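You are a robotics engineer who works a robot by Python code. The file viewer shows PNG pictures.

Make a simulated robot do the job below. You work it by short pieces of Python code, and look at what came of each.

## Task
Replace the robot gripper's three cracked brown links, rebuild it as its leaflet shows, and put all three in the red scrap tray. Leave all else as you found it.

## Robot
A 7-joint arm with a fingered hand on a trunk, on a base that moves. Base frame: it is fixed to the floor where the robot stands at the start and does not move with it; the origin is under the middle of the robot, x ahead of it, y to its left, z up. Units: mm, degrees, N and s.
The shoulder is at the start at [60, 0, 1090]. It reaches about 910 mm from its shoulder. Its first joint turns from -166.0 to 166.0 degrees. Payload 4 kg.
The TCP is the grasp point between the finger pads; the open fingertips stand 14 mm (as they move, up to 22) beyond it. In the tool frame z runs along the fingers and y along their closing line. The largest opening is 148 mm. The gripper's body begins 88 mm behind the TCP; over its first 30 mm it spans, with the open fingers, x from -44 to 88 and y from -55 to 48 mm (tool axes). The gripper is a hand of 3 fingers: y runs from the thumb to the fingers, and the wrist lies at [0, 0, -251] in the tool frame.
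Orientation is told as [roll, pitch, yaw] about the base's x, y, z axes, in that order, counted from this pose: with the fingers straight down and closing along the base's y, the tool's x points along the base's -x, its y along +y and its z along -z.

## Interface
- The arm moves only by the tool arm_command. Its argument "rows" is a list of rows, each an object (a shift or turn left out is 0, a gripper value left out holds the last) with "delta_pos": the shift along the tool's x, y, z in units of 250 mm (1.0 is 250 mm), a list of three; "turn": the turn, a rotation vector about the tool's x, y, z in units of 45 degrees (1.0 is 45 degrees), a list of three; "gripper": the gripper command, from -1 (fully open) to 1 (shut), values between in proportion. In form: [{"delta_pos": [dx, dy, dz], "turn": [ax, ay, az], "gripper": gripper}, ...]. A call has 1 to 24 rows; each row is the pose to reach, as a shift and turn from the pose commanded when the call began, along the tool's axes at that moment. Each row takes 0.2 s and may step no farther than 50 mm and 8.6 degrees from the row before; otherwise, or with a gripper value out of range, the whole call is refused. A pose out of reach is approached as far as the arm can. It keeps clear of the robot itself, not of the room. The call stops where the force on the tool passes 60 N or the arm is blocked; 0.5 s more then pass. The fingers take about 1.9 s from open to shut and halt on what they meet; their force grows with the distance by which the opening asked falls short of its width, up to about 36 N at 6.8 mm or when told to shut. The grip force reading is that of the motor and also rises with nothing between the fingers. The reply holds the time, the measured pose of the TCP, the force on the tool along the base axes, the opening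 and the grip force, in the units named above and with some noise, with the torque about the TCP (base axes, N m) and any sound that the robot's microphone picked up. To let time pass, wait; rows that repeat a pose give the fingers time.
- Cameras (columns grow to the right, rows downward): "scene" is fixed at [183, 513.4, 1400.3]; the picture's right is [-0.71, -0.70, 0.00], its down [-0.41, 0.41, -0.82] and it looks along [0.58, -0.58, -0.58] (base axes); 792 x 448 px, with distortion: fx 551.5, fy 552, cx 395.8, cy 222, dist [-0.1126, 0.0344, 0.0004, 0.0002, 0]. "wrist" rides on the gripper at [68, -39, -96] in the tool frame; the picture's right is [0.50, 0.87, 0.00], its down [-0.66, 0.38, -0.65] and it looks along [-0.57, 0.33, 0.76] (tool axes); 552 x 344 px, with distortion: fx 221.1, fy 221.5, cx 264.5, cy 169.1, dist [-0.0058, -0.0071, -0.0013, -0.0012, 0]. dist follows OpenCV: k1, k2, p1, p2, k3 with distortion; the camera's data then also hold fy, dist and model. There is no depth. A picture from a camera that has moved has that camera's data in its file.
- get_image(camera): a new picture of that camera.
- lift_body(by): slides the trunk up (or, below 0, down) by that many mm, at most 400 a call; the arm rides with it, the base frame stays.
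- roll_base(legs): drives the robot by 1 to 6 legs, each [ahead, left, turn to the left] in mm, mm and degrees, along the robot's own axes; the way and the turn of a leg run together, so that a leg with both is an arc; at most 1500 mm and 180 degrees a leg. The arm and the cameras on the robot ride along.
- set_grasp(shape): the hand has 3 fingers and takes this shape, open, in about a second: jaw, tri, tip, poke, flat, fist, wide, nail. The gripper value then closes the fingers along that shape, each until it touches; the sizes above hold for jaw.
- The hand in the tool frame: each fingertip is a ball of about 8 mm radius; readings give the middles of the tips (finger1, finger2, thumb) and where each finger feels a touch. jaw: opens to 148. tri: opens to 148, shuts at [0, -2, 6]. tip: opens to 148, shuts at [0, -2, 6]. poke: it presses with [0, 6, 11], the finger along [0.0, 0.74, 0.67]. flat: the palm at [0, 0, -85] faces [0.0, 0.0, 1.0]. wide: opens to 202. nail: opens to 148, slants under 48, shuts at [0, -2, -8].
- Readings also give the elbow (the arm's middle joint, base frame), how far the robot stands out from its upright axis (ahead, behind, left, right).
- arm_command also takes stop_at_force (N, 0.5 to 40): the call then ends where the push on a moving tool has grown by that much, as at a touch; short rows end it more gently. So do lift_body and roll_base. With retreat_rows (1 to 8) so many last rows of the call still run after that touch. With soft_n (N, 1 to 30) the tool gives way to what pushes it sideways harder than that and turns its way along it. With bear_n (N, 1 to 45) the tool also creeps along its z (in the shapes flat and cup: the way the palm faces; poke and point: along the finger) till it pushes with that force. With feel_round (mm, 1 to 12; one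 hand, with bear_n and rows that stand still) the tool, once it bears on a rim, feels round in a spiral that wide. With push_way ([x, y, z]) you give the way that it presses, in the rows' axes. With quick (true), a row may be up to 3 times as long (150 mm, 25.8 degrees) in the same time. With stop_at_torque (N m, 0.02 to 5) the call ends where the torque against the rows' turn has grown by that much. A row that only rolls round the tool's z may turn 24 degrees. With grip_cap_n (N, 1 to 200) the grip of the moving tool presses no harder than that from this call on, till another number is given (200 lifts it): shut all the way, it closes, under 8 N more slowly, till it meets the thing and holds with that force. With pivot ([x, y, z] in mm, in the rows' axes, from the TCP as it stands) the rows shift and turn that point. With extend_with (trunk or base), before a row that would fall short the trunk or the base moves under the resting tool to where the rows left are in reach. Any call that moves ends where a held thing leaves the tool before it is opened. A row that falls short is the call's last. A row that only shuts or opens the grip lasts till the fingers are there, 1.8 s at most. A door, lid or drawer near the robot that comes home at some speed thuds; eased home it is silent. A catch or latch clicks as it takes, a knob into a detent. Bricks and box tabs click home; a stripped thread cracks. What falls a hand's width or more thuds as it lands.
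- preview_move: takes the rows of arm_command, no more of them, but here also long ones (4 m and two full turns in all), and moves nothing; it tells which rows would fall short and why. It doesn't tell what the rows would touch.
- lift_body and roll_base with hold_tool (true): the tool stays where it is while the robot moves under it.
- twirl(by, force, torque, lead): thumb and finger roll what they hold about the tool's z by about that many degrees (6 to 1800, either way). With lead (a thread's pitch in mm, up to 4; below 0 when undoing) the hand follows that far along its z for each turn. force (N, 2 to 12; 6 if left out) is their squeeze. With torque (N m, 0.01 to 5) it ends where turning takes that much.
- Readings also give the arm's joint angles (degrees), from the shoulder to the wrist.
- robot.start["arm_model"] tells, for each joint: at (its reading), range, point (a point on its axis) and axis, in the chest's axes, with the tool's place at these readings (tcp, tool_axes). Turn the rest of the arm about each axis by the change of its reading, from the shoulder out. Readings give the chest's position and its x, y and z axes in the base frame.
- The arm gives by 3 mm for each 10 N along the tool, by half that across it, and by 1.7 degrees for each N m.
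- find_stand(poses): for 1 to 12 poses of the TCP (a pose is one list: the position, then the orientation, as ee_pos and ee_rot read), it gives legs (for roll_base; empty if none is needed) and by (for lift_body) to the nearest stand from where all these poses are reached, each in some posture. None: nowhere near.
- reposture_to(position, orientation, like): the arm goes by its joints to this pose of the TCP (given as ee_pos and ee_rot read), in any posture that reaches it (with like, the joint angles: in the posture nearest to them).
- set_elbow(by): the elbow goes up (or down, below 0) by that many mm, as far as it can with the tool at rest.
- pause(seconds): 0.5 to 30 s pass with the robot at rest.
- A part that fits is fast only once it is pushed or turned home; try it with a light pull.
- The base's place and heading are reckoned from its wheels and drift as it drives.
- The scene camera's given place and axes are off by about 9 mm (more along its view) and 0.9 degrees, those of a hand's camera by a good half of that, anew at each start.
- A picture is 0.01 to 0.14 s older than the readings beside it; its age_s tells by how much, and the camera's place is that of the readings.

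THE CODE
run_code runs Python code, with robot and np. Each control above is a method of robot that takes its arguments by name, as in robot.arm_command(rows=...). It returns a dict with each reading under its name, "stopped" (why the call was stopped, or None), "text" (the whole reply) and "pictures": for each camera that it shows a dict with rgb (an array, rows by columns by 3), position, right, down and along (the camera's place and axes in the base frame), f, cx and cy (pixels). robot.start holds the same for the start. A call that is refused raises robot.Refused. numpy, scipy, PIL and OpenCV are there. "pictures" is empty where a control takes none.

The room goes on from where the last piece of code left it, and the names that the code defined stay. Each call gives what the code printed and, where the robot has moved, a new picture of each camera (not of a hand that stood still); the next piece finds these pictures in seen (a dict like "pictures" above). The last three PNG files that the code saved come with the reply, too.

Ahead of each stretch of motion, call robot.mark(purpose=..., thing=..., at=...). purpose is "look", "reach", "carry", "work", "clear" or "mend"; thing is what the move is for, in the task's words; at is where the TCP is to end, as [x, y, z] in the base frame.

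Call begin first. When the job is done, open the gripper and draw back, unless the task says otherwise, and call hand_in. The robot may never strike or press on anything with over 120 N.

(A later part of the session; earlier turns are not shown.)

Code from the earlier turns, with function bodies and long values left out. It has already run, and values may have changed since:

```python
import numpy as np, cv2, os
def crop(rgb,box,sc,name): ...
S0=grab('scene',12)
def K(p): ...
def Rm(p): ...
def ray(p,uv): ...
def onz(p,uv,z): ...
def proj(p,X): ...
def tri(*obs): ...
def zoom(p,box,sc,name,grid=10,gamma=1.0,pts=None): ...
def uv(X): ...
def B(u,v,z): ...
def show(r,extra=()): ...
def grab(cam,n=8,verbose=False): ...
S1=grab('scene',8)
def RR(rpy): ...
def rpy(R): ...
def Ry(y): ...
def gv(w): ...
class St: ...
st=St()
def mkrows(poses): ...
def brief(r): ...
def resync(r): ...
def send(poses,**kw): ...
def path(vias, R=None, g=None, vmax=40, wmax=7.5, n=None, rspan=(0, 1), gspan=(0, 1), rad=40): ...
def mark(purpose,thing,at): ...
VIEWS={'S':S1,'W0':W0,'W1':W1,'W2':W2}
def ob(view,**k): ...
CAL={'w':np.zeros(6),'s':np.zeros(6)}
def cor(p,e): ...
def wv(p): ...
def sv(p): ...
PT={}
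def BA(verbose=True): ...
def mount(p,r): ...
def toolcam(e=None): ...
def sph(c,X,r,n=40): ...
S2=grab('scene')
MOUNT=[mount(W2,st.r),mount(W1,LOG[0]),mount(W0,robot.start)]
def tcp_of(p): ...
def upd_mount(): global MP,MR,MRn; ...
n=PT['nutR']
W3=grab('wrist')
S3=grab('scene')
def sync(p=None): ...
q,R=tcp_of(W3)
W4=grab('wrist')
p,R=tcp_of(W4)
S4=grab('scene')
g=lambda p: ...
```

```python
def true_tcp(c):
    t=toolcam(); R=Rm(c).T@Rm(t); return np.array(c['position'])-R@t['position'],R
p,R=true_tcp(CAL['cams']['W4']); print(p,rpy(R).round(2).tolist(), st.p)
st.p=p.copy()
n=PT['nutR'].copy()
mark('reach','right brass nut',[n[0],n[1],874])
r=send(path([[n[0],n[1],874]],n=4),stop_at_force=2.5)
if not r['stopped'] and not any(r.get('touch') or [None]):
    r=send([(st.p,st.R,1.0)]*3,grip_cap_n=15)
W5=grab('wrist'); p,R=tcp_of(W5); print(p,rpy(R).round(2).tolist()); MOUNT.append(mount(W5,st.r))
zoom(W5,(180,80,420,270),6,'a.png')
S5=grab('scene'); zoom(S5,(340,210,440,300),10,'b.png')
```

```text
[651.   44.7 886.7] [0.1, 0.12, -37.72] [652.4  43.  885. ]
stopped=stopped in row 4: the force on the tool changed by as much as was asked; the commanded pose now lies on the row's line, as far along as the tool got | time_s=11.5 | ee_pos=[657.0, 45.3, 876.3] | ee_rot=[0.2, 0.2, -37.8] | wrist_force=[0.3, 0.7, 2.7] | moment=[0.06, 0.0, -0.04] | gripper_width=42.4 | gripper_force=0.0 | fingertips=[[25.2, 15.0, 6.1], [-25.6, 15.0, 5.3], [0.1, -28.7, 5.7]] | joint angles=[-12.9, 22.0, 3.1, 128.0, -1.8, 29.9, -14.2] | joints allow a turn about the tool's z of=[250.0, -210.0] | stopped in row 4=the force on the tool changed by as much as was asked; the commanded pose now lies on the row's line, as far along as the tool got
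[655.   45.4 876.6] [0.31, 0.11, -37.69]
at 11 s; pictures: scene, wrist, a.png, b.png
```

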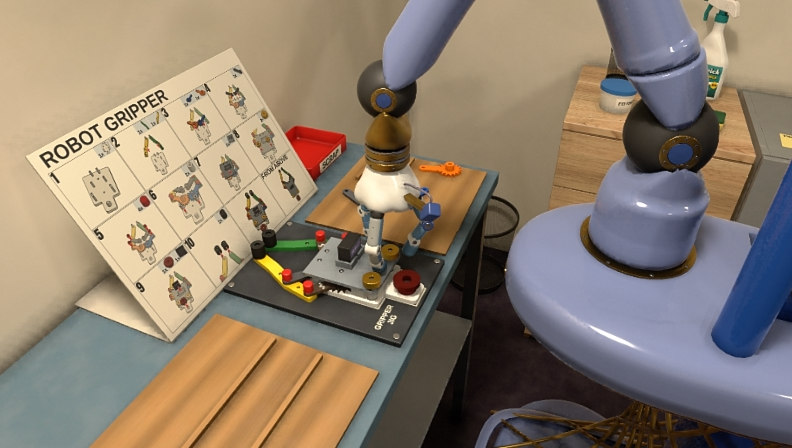

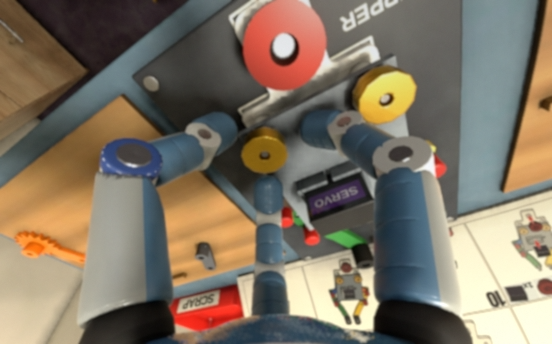

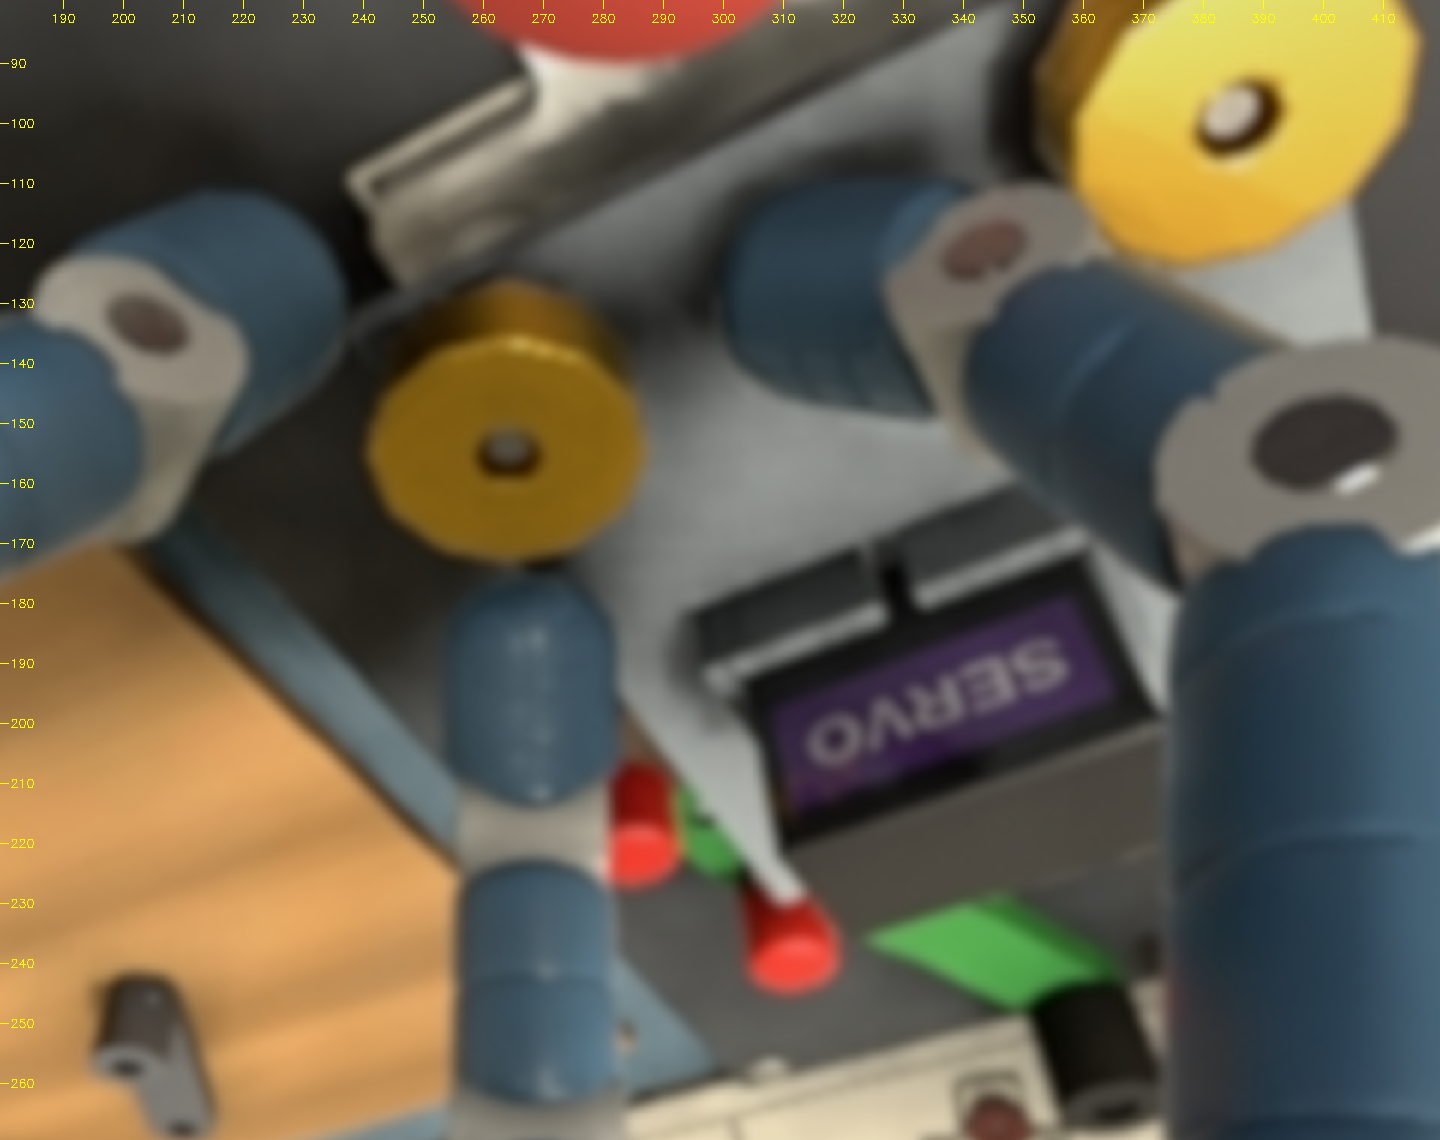

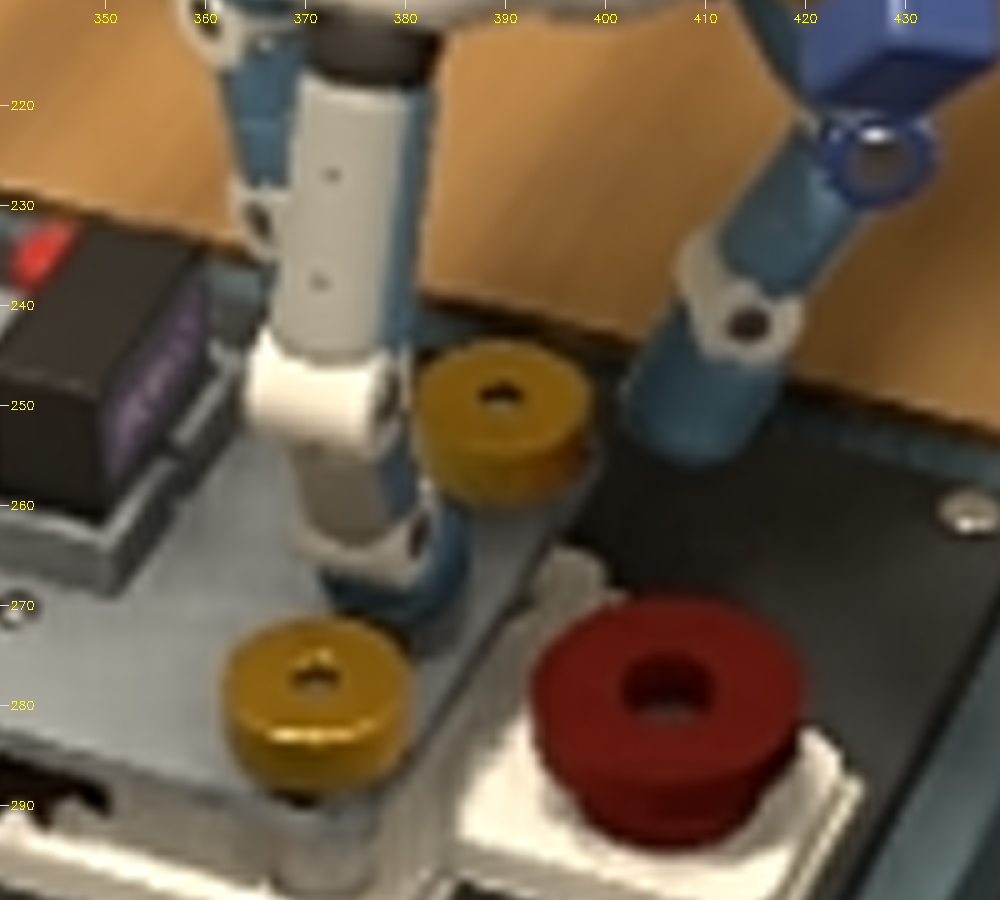

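```python
p0=st.p.copy()
r=send([(p0+[-0.5,0,1.5],st.R,gv(30))]+[(p0+[-0.5,0,1.5],st.R,1.0)]*3,grip_cap_n=20)
W6=grab('wrist'); p,R=tcp_of(W6); print(p,rpy(R).round(2).tolist()); MOUNT.append(mount(W6,st.r))
zoom(W6,(200,90,340,220),8,'a.png')
def tips_center(r,D=None):
    T=np.array(r['fingertips'])[:,:2]; A=2*(T[1:]-T[0]); b=(T[1:]**2).sum(1)-(T[0]**2).sum(); c=np.linalg.solve(A,b); return c,np.linalg.norm(T[0]-c)
print(tips_center(r))
```

```text
time_s=13.7 | ee_pos=[655.0, 46.0, 876.1] | ee_rot=[0.1, 0.1, -37.9] | wrist_force=[-0.2, 0.9, 0.3] | mean force=[0.26, 0.53, 0.02] | moment=[0.01, 0.05, -0.03] | gripper_width=21.0 | gripper_force=14.1 | fingertips=[[12.8, 9.1, 5.6], [-13.1, 6.4, 5.4], [-0.2, -19.2, 4.8]] | touch=[[9.7, 5.7, 5.4], [-10.3, 4.9, 4.7], [-1.5, -14.8, 4.9]] | joint angles=[-13.1, 21.9, 3.1, 128.1, -1.9, 29.9, -14.1] | joints allow a turn about the tool's z of=[250.0, -210.0]
[654.5  44.1 876.7] [0.1, 0.1, -37.83]
(array([ 0.9, -2.6]), np.float64(16.656307475798307))
at 14 s; pictures: scene, wrist, a.png
```

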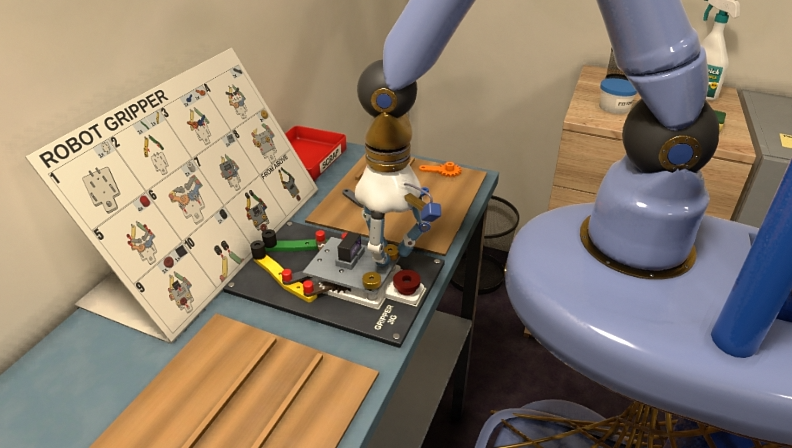

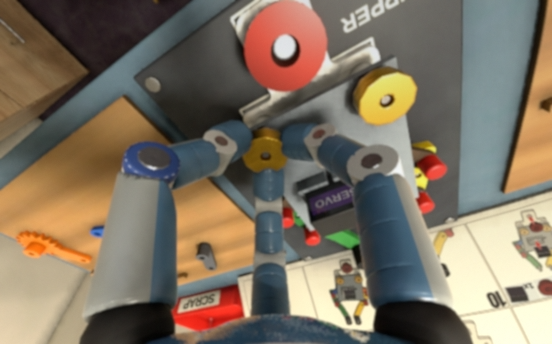

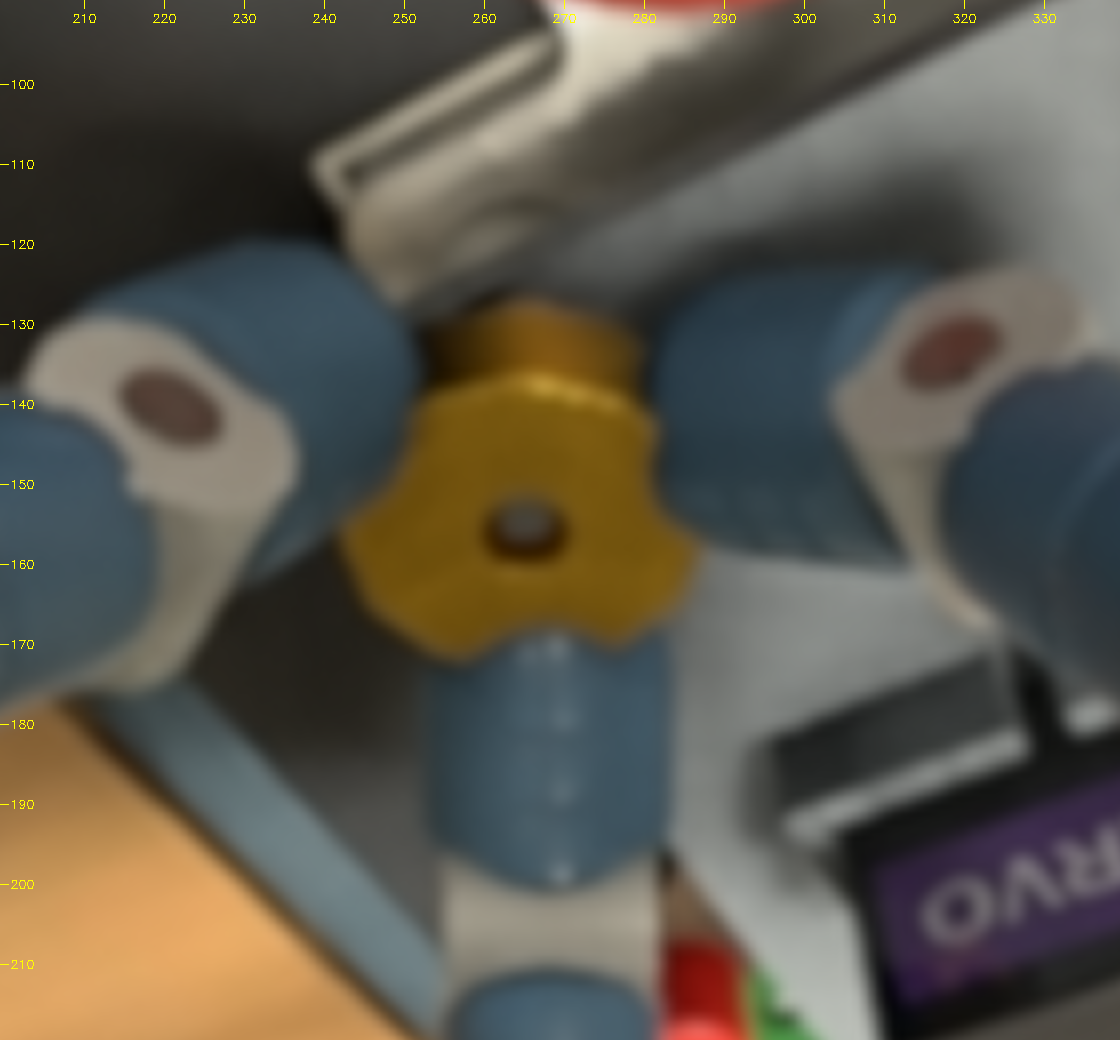

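```python
GN={'R':(st.p.copy(),st.R.copy())}
mark('work','right brass nut',st.p+[0,0,18])
r=send(path([st.p+[0,0,18]],n=6),stop_at_force=9)
W7=grab('wrist'); p,R=tcp_of(W7); print(p,rpy(R).round(2).tolist()); MOUNT.append(mount(W7,st.r))
zoom(W7,(200,90,340,220),8,'a.png'); print(tips_center(r))
S7=grab('scene'); zoom(S7,(340,200,440,300),10,'b.png')
```

```text
time_s=15.1 | ee_pos=[656.4, 45.3, 892.1] | ee_rot=[-0.1, 0.1, -37.8] | wrist_force=[2.8, 4.5, -6.6] | moment=[-0.08, 0.01, -0.03] | gripper_width=21.3 | gripper_force=19.7 | fingertips=[[12.8, 9.9, 6.5], [-12.1, 9.5, 5.1], [0.0, -17.6, 4.0]] | touch=[[11.6, 7.3, 4.6], [-9.8, 7.0, 5.0], [-1.0, -13.5, 4.8]] | joint angles=[-12.9, 19.5, 3.2, 127.4, -1.8, 33.1, -14.2] | joints allow a turn about the tool's z of=[250.0, -210.0]
[656.6  46.  892.9] [-0.01, 0.07, -37.83]
(array([ 0.5, -1.1]), np.float64(16.493452691258256))
at 15 s; pictures: scene, wrist, a.png, b.png
```

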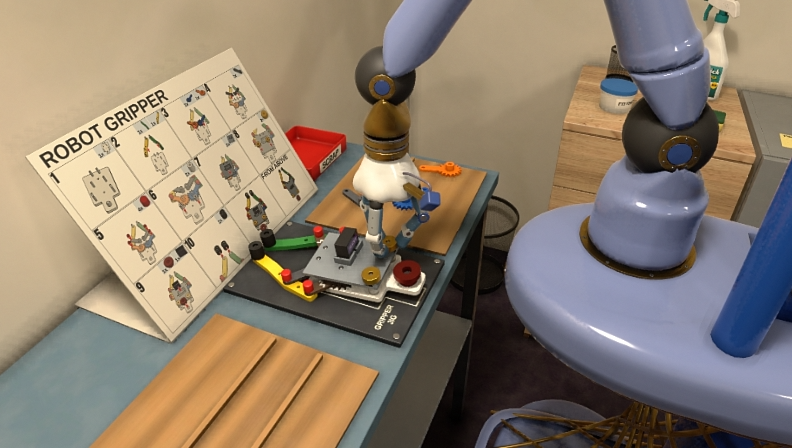

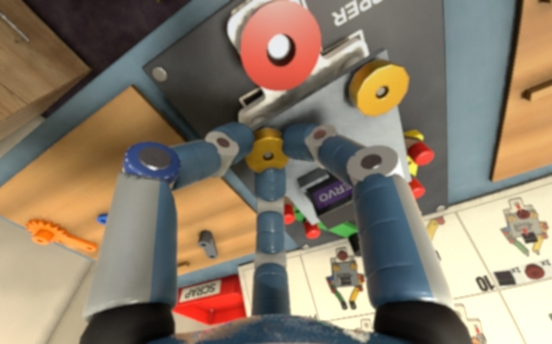

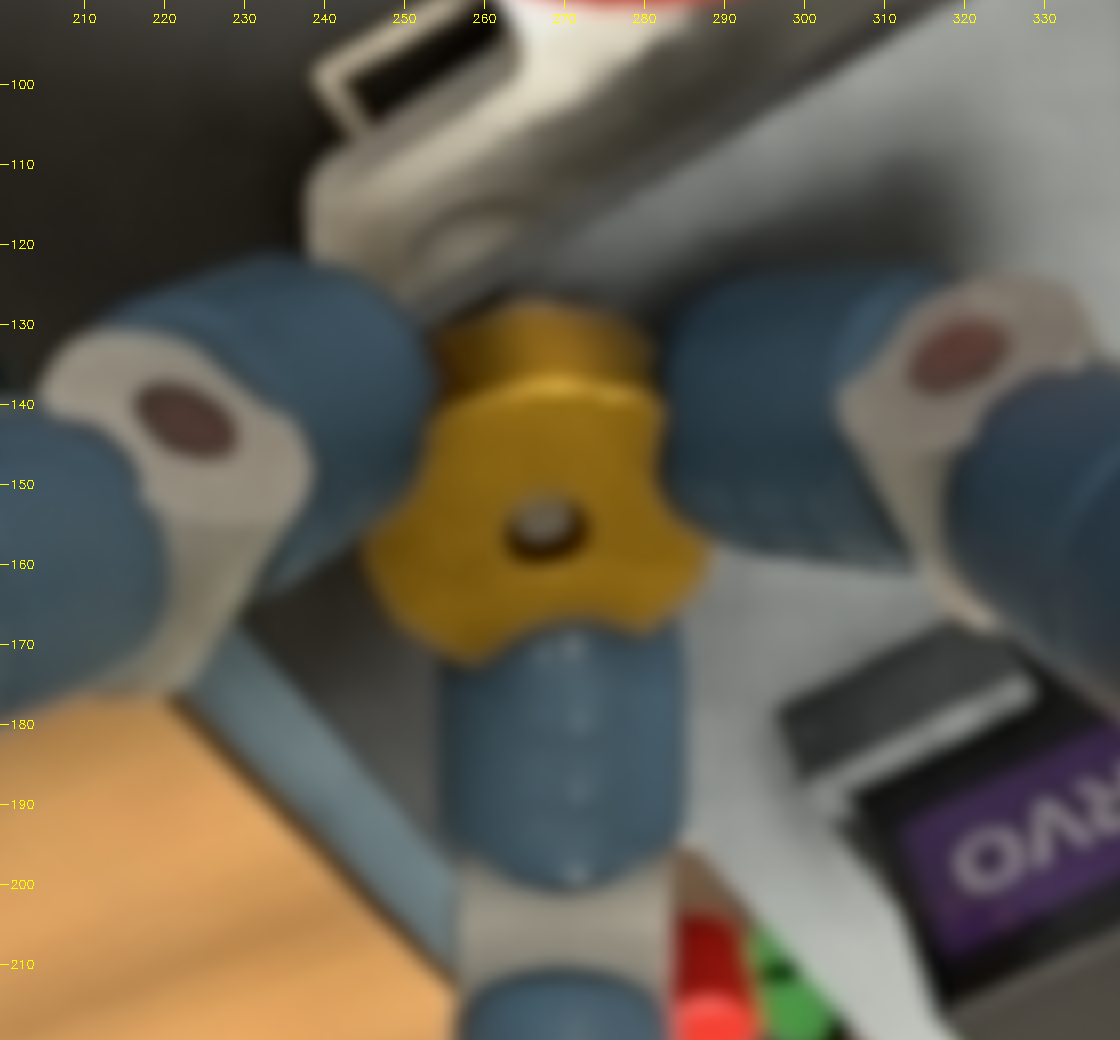

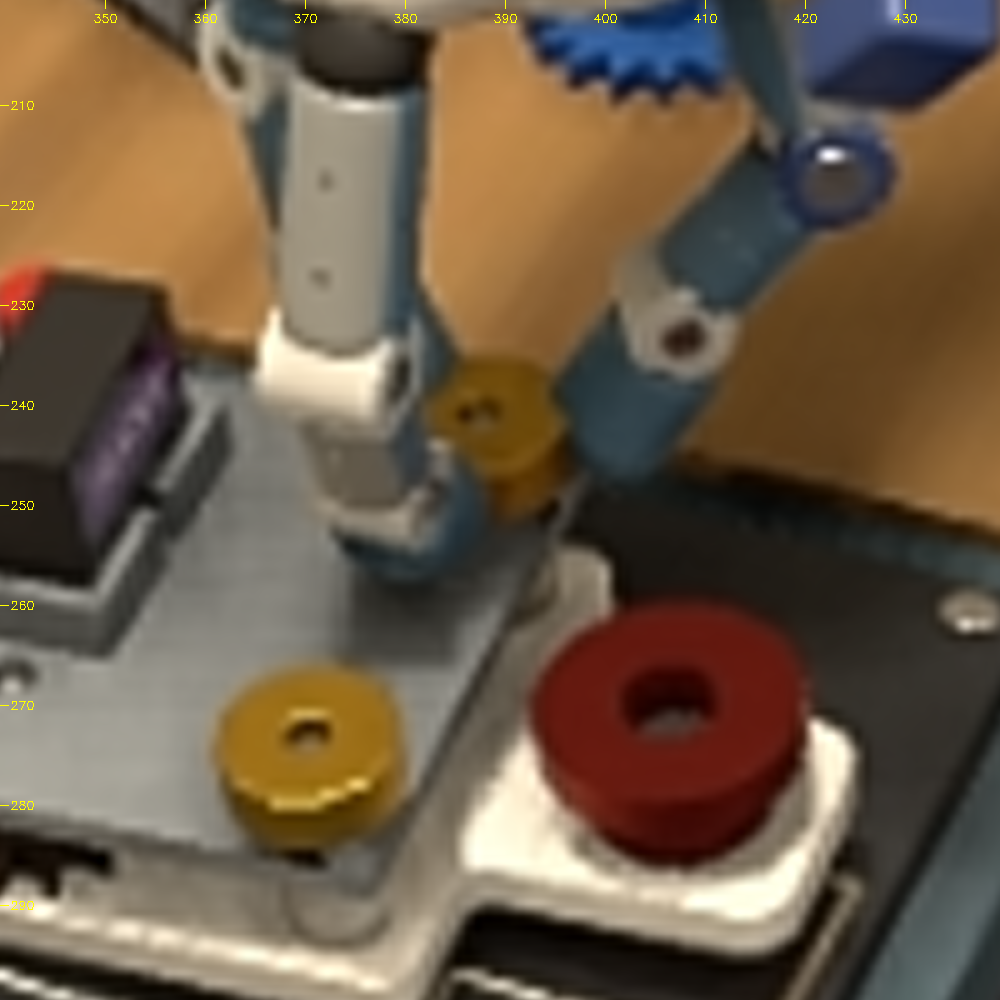

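```python
zoom(S7,(240,215,440,325),8,'a.png',gamma=0.7)
zoom(W7,(180,0,450,260),5,'b.png',gamma=0.7)
zoom(S5,(240,215,440,325),8,'c.png',gamma=0.7)
```

```text
at 15 s; pictures: a.png, b.png, c.png
```

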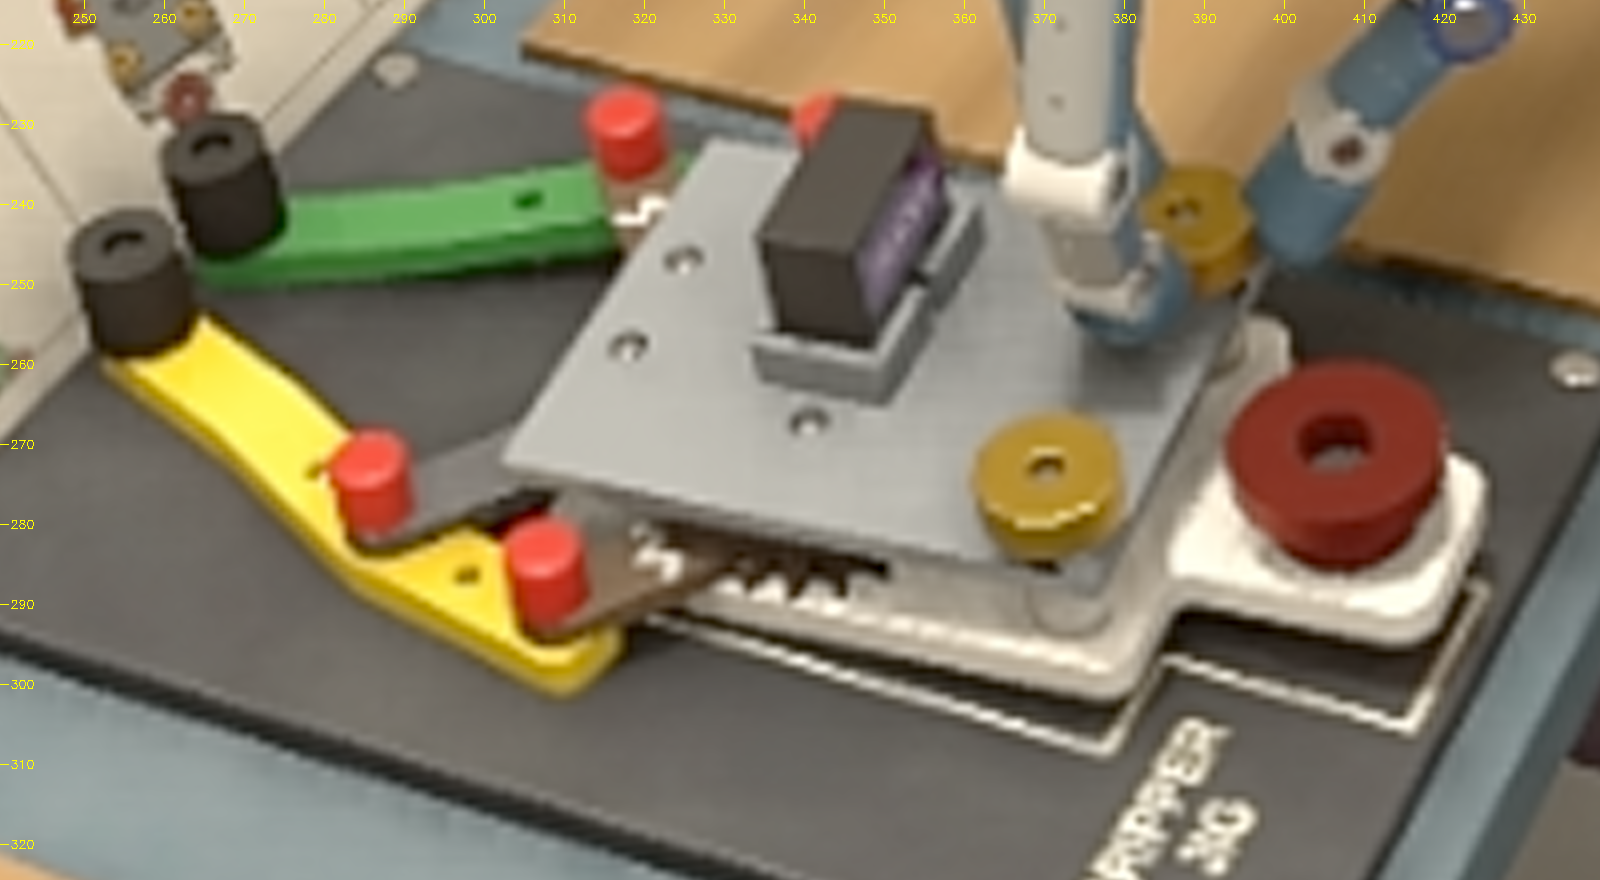

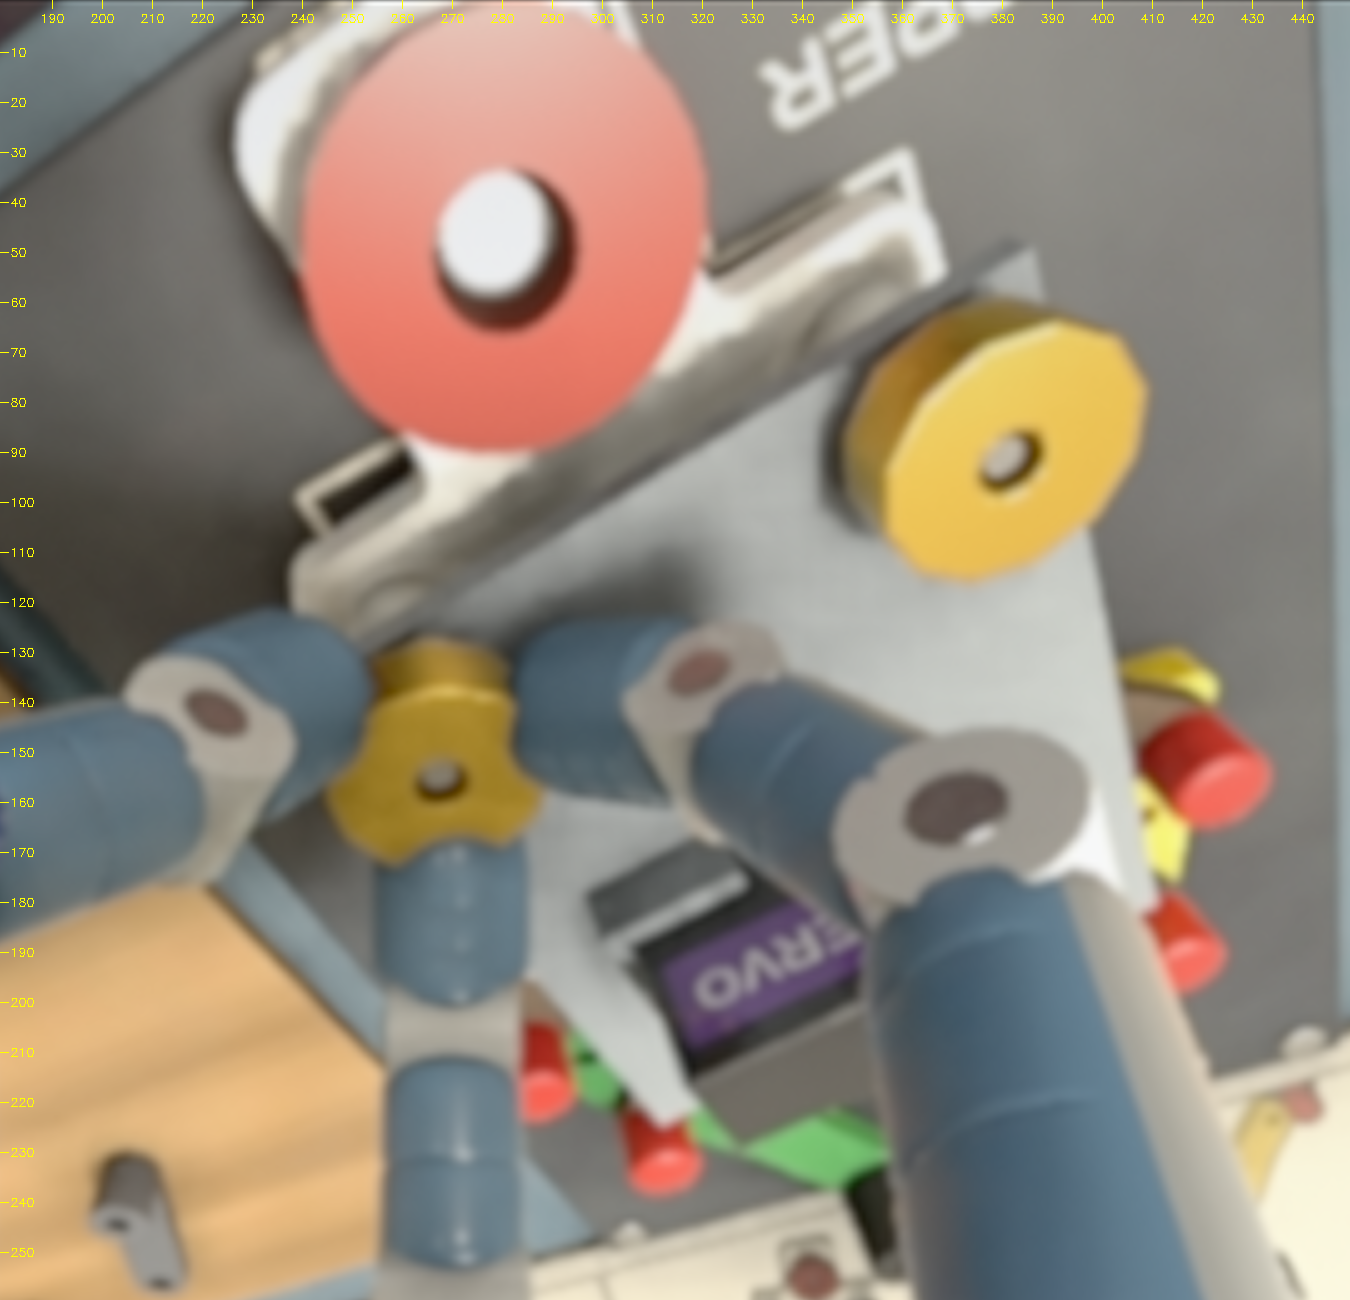

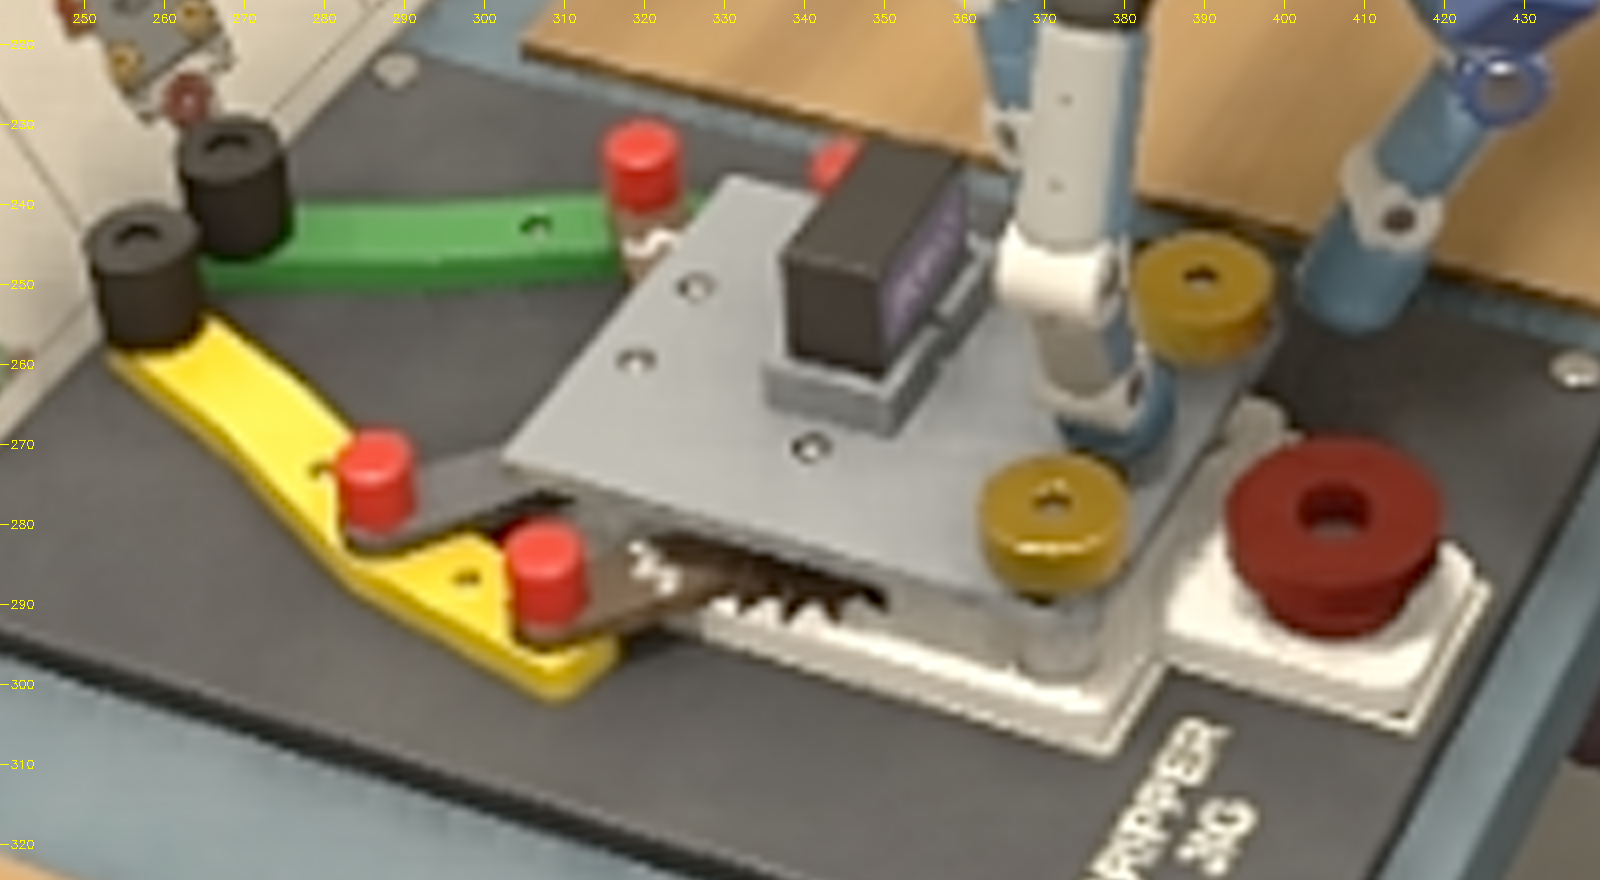

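```python
mark('mend','gripper, lifted off its jig',GN['R'][0])
r=send(path([GN['R'][0]+[0,0,-0.5]],n=8),stop_at_force=12)
W8=grab('wrist'); p,R=tcp_of(W8); print(p,rpy(R).round(2).tolist()); MOUNT.append(mount(W8,st.r)); print(tips_center(r))
S8=grab('scene'); zoom(S8,(240,215,440,325),8,'a.png',gamma=0.7)
zoom(W8,(180,0,450,260),5,'b.png',gamma=0.7)
def shift(A,Bb,box):
    x0,y0,x1,y1=box; f=lambda p: cv2.GaussianBlur(cv2.cvtColor(np.asarray(p['rgb']).astype(np.float32),cv2.COLOR_RGB2GRAY),(0,0),0.6)
    a=f(A)[y0:y1,x0:x1]; b=f(Bb); w=np.float32([[1,0,x0],[0,1,y0]])
    try: cc,w=cv2.findTransformECC(a,b,w,cv2.MOTION_TRANSLATION,(3,100,1e-6),None,1)
    except Exception: return None
    return np.round([w[0,2]-x0,w[1,2]-y0,cc],2).tolist()
BOX={'knob':(395,268,422,295),'plate':(312,245,333,265),'hGL':(334,262,352,276),'servo':(336,242,353,258),'green':(296,236,313,252),'capR2':(313,227,326,242),'capL1':(300,278,315,297),'padR':(262,227,279,247),'basecorner':(368,296,385,307)}
for k,b in BOX.items(): print(k,[shift(S0,S,b) for S in (S2,S3,S4,S5,S8)])
```

```text
time_s=17.3 | ee_pos=[653.6, 43.9, 876.7] | ee_rot=[-0.1, 0.1, -37.8] | wrist_force=[1.1, 2.0, -3.3] | moment=[0.03, -0.01, -0.03] | gripper_width=21.1 | gripper_force=20.1 | fingertips=[[11.6, 9.3, 5.7], [-13.1, 7.5, 5.3], [-0.9, -19.6, 4.5]] | touch=[[9.3, 5.8, 5.0], [-10.4, 4.2, 5.0], [-1.6, -15.3, 4.6]] | joint angles=[-13.1, 21.8, 3.1, 128.1, -2.1, 30.1, -13.8] | joints allow a turn about the tool's z of=[250.0, -210.0]
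[655.5  43.8 876.6] [0.03, 0.13, -37.82]
(array([ 0.1, -2.9]), np.float64(16.761432281653438))
knob [[0.04, -0.2, 0.98], [-0.28, -0.43, 0.95], [-0.28, -0.44, 0.97], [-0.28, -0.41, 0.96], [0.48, -0.59, 0.95]]
plate [[-0.02, 0.01, 1.0], [-0.45, 0.3, 0.99], [-0.43, 0.2, 0.99], [-0.34, 0.25, 0.99], [0.16, 0.29, 0.99]]
hGL [[0.01, 0.01, 1.0], [-0.47, 0.23, 0.99], [-0.45, 0.15, 0.99], [-0.36, 0.16, 0.99], [0.28, 0.2, 0.99]]
servo [[0.02, 0.02, 1.0], [-2.36, -0.65, 0.97], [-0.21, -0.61, 1.0], [-0.2, -0.58, 1.0], [0.42, -0.5, 1.0]]
green [[-0.03, -0.01, 1.0], [-0.04, -0.01, 1.0], [-0.05, 0.02, 1.0], [-0.05, 0.02, 1.0], [-0.02, -0.06, 1.0]]
capR2 [[-0.01, -0.02, 1.0], [-0.08, -0.03, 1.0], [-0.07, -0.02, 1.0], [-0.06, -0.02, 1.0], [-0.02, -0.06, 1.0]]
capL1 [[0.01, 0.01, 1.0], [-0.09, 0.04, 0.99], [-0.11, 0.01, 0.99], [-0.13, 0.0, 0.99], [0.1, -0.16, 0.99]]
padR [[0.01, 0.01, 1.0], [0.03, 0.0, 1.0], [0.02, -0.01, 1.0], [0.01, -0.01, 1.0], [-0.01, -0.05, 1.0]]
basecorner [[0.04, -0.02, 1.0], [-0.15, 0.01, 0.98], [-0.11, 0.01, 0.98], [-0.13, 0.05, 0.98], [0.07, -0.26, 0.96]]
at 17 s; pictures: scene, wrist, a.png, b.png
```

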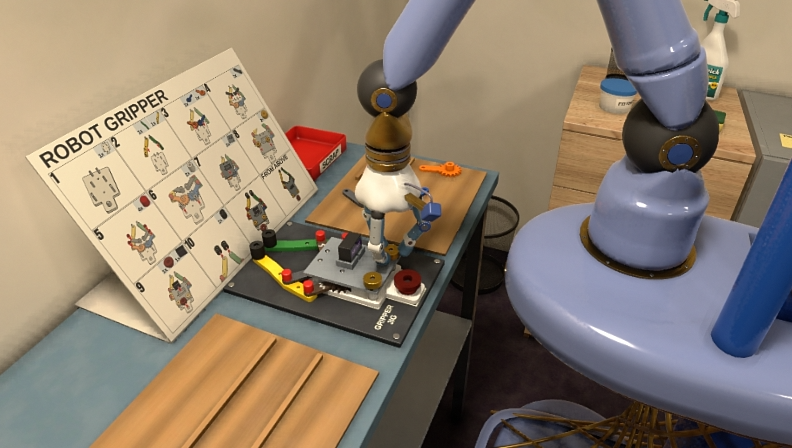

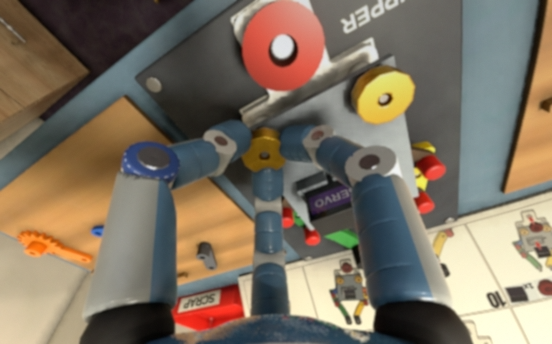

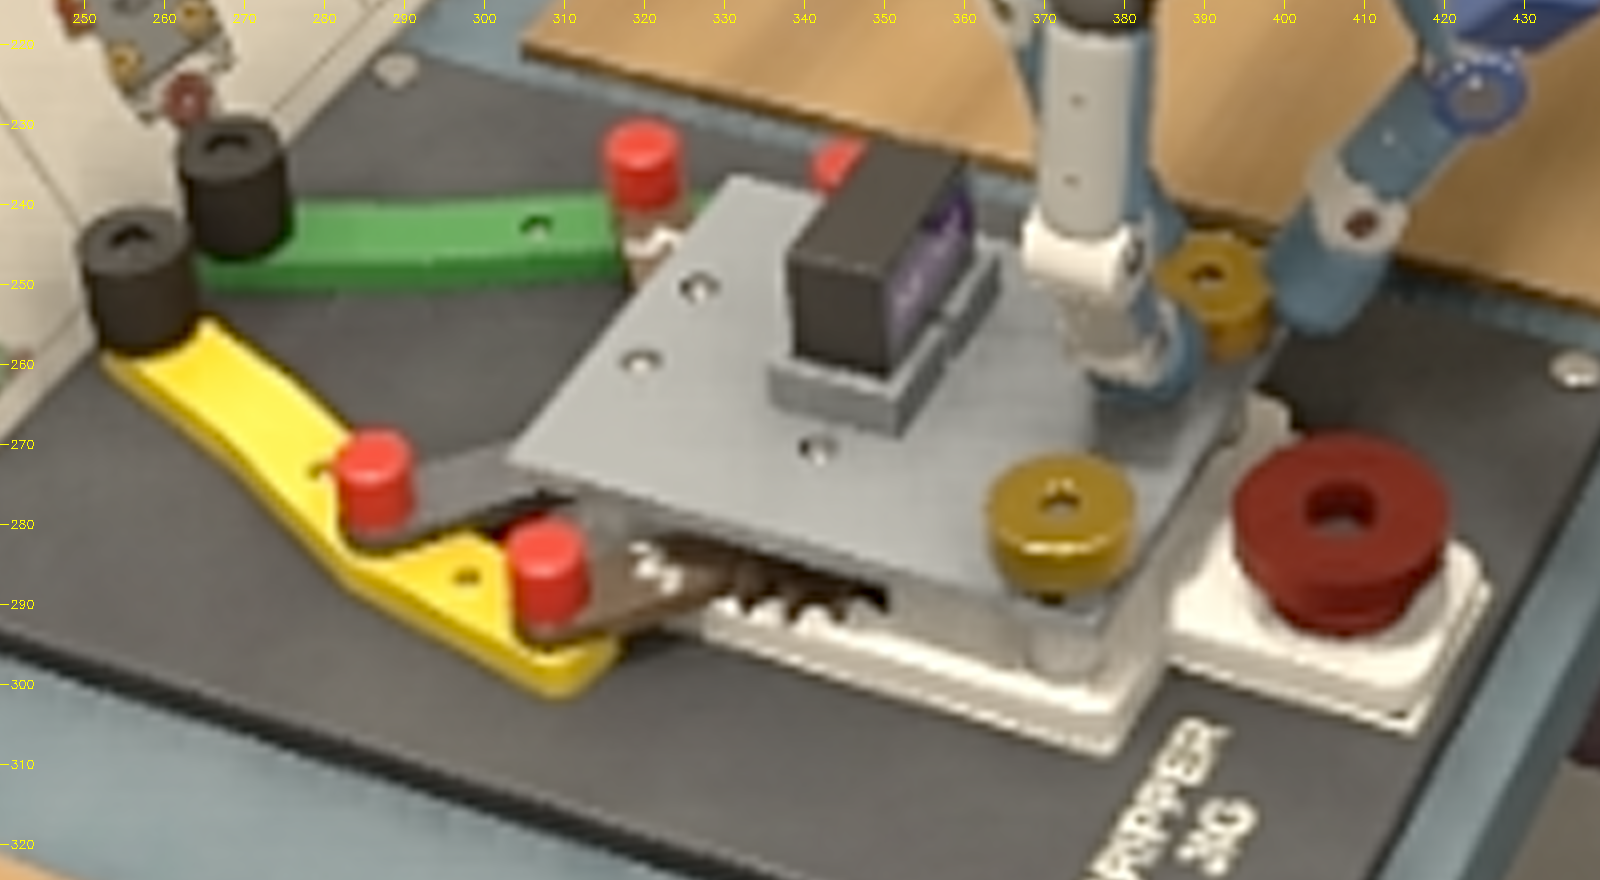

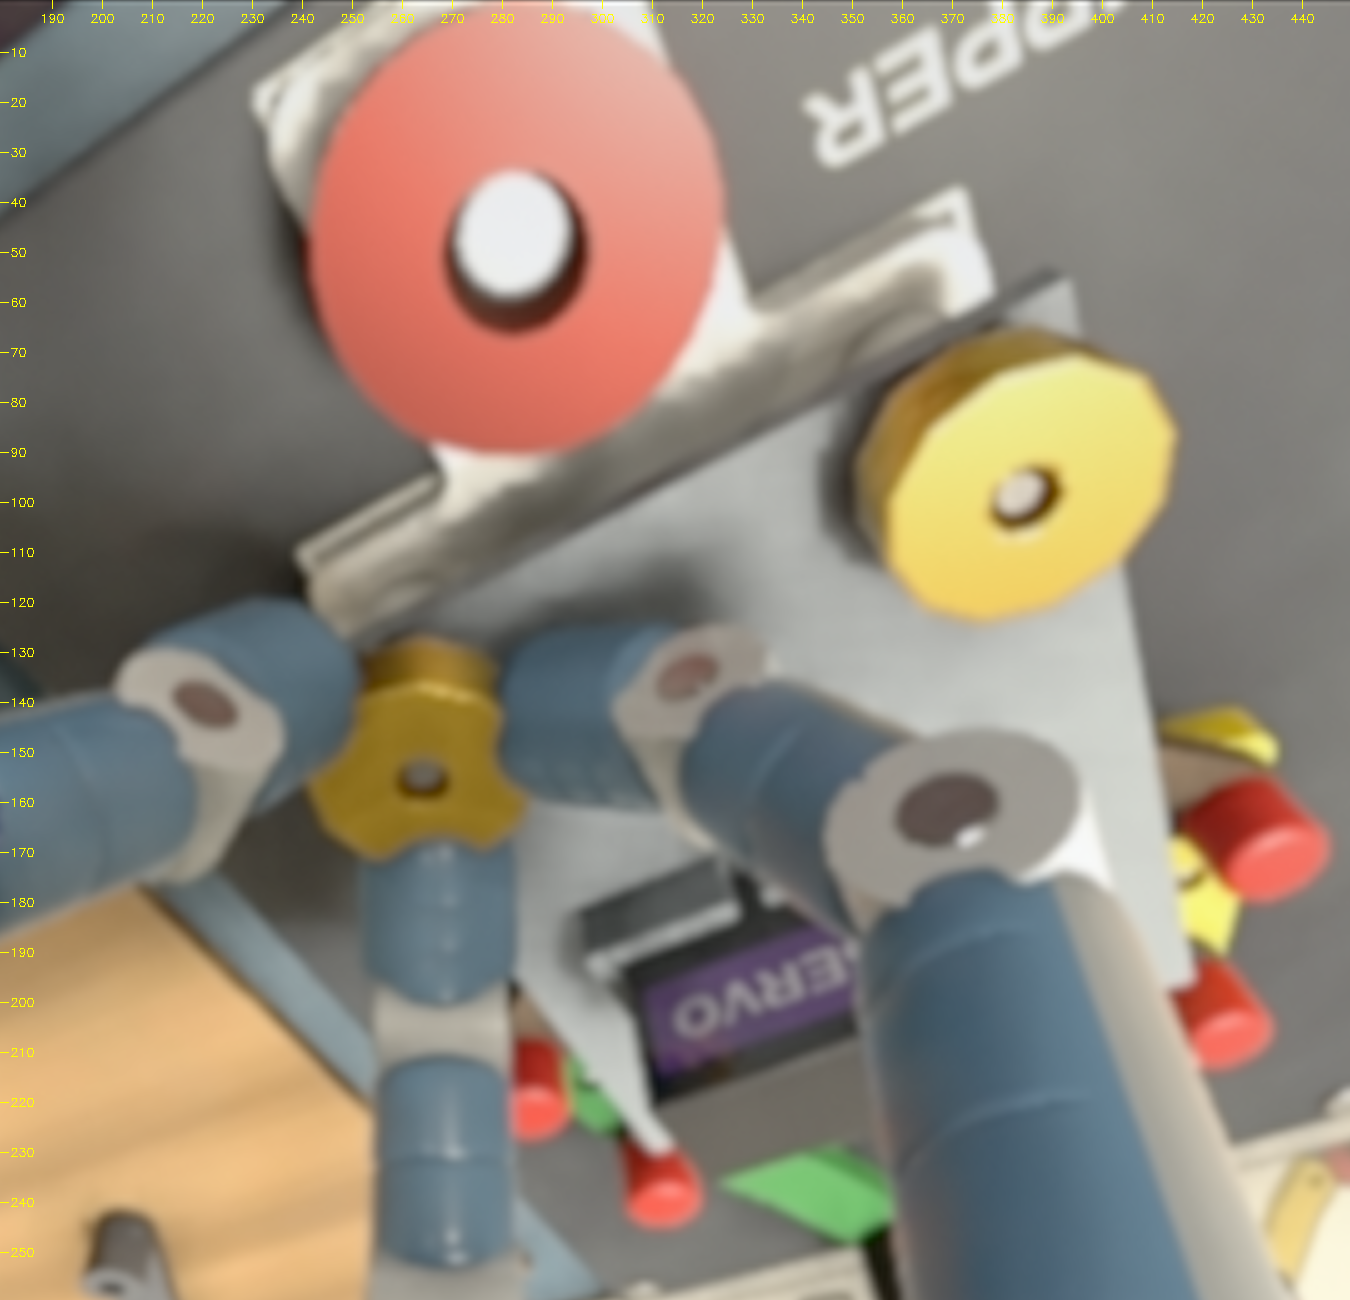

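```python
mark('work','right brass nut',st.p)
r=send([(st.p+[-0.3,-0.4,-1.0],st.R,None)])
r=robot.twirl(by=-24,force=8,lead=-1.0); brief(r); print(r['text'])
W9=grab('wrist'); p,R=tcp_of(W9); print(p,rpy(R).round(2).tolist()); MOUNT.append(mount(W9,st.r))
zoom(W9,(200,90,340,220),8,'a.png',gamma=0.8)
S9=grab('scene')
for k,b in BOX.items(): print(k,shift(S0,S9,b))
```

```text
time_s=18.0 | ee_pos=[653.6, 43.8, 876.2] | ee_rot=[0.0, 0.1, -37.8] | wrist_force=[1.8, 2.8, 0.0] | moment=[0.0, -0.03, -0.02] | gripper_width=21.0 | gripper_force=19.9 | fingertips=[[11.6, 9.3, 5.7], [-13.1, 7.5, 5.3], [-0.9, -19.6, 4.5]] | touch=[[8.6, 5.8, 5.1], [-10.1, 4.8, 5.4], [-0.7, -14.9, 4.7]] | joint angles=[-13.1, 21.8, 3.1, 128.2, -2.1, 29.9, -13.8] | joints allow a turn about the tool's z of=[250.0, -210.0]
time_s=23.8 | ee_pos=[653.5, 44.1, 876.5] | ee_rot=[-0.1, 0.2, -13.9] | wrist_force=[-0.2, -0.5, -0.5] | mean force=[-0.33, 0.31, 0.31] | moment=[0.01, -0.01, 0.0] | gripper_width=30.0 | gripper_force=0.1 | fingertips=[[18.7, 10.7, 6.1], [-18.7, 10.2, 5.2], [0.1, -23.7, 6.2]] | joint angles=[-8.0, 22.1, 9.0, 127.9, -6.6, 30.5, -33.7] | fingers rolled=-24.0 | strokes=1
time_s: 23.8
ee_pos: [653.5, 44.1, 876.5]
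ee_rot: [-0.1, 0.2, -13.9]
wrist_force: [-0.2, -0.5, -0.5]
mean force: [-0.33, 0.31, 0.31]
moment: [0.01, -0.01, 0.0]
gripper_width: 30.0
gripper_force: 0.1
shape: tip
fingertips: [[18.7, 10.7, 6.1], [-18.7, 10.2, 5.2], [0.1, -23.7, 6.2]]
joint angles: [-8.0, 22.1, 9.0, 127.9, -6.6, 30.5, -33.7]
elbow: [510.4, -82.8, 1387.9]
trunk travel left (down, up): [-525.0, 65.0]
robot x, y, heading: [314.6, -184.7, 20.6]
stands out: [464.0, 351.0, 329.0, 318.0]
chest position: [314.9, -185.8, 1090.3]
chest axes: [[0.9361, 0.3517, -0.0001], [-0.3517, 0.9361, -0.0001], [0.0, 0.0001, 1.0]]
fingers rolled: -24.0
strokes: 1
[654.9  44.  876.9] [-0.1, 0.14, -13.73]
knob [0.4, -0.65, 0.95]
plate [0.09, 0.51, 0.99]
hGL [0.39, 0.3, 0.99]
servo [0.39, -0.39, 0.99]
green [-0.04, -0.09, 1.0]
capR2 [-0.03, -0.08, 1.0]
capL1 [0.1, -0.15, 0.99]
padR [-0.02, -0.05, 1.0]
basecorner [0.01, -0.32, 0.95]
at 24 s; pictures: scene, wrist, a.png
```

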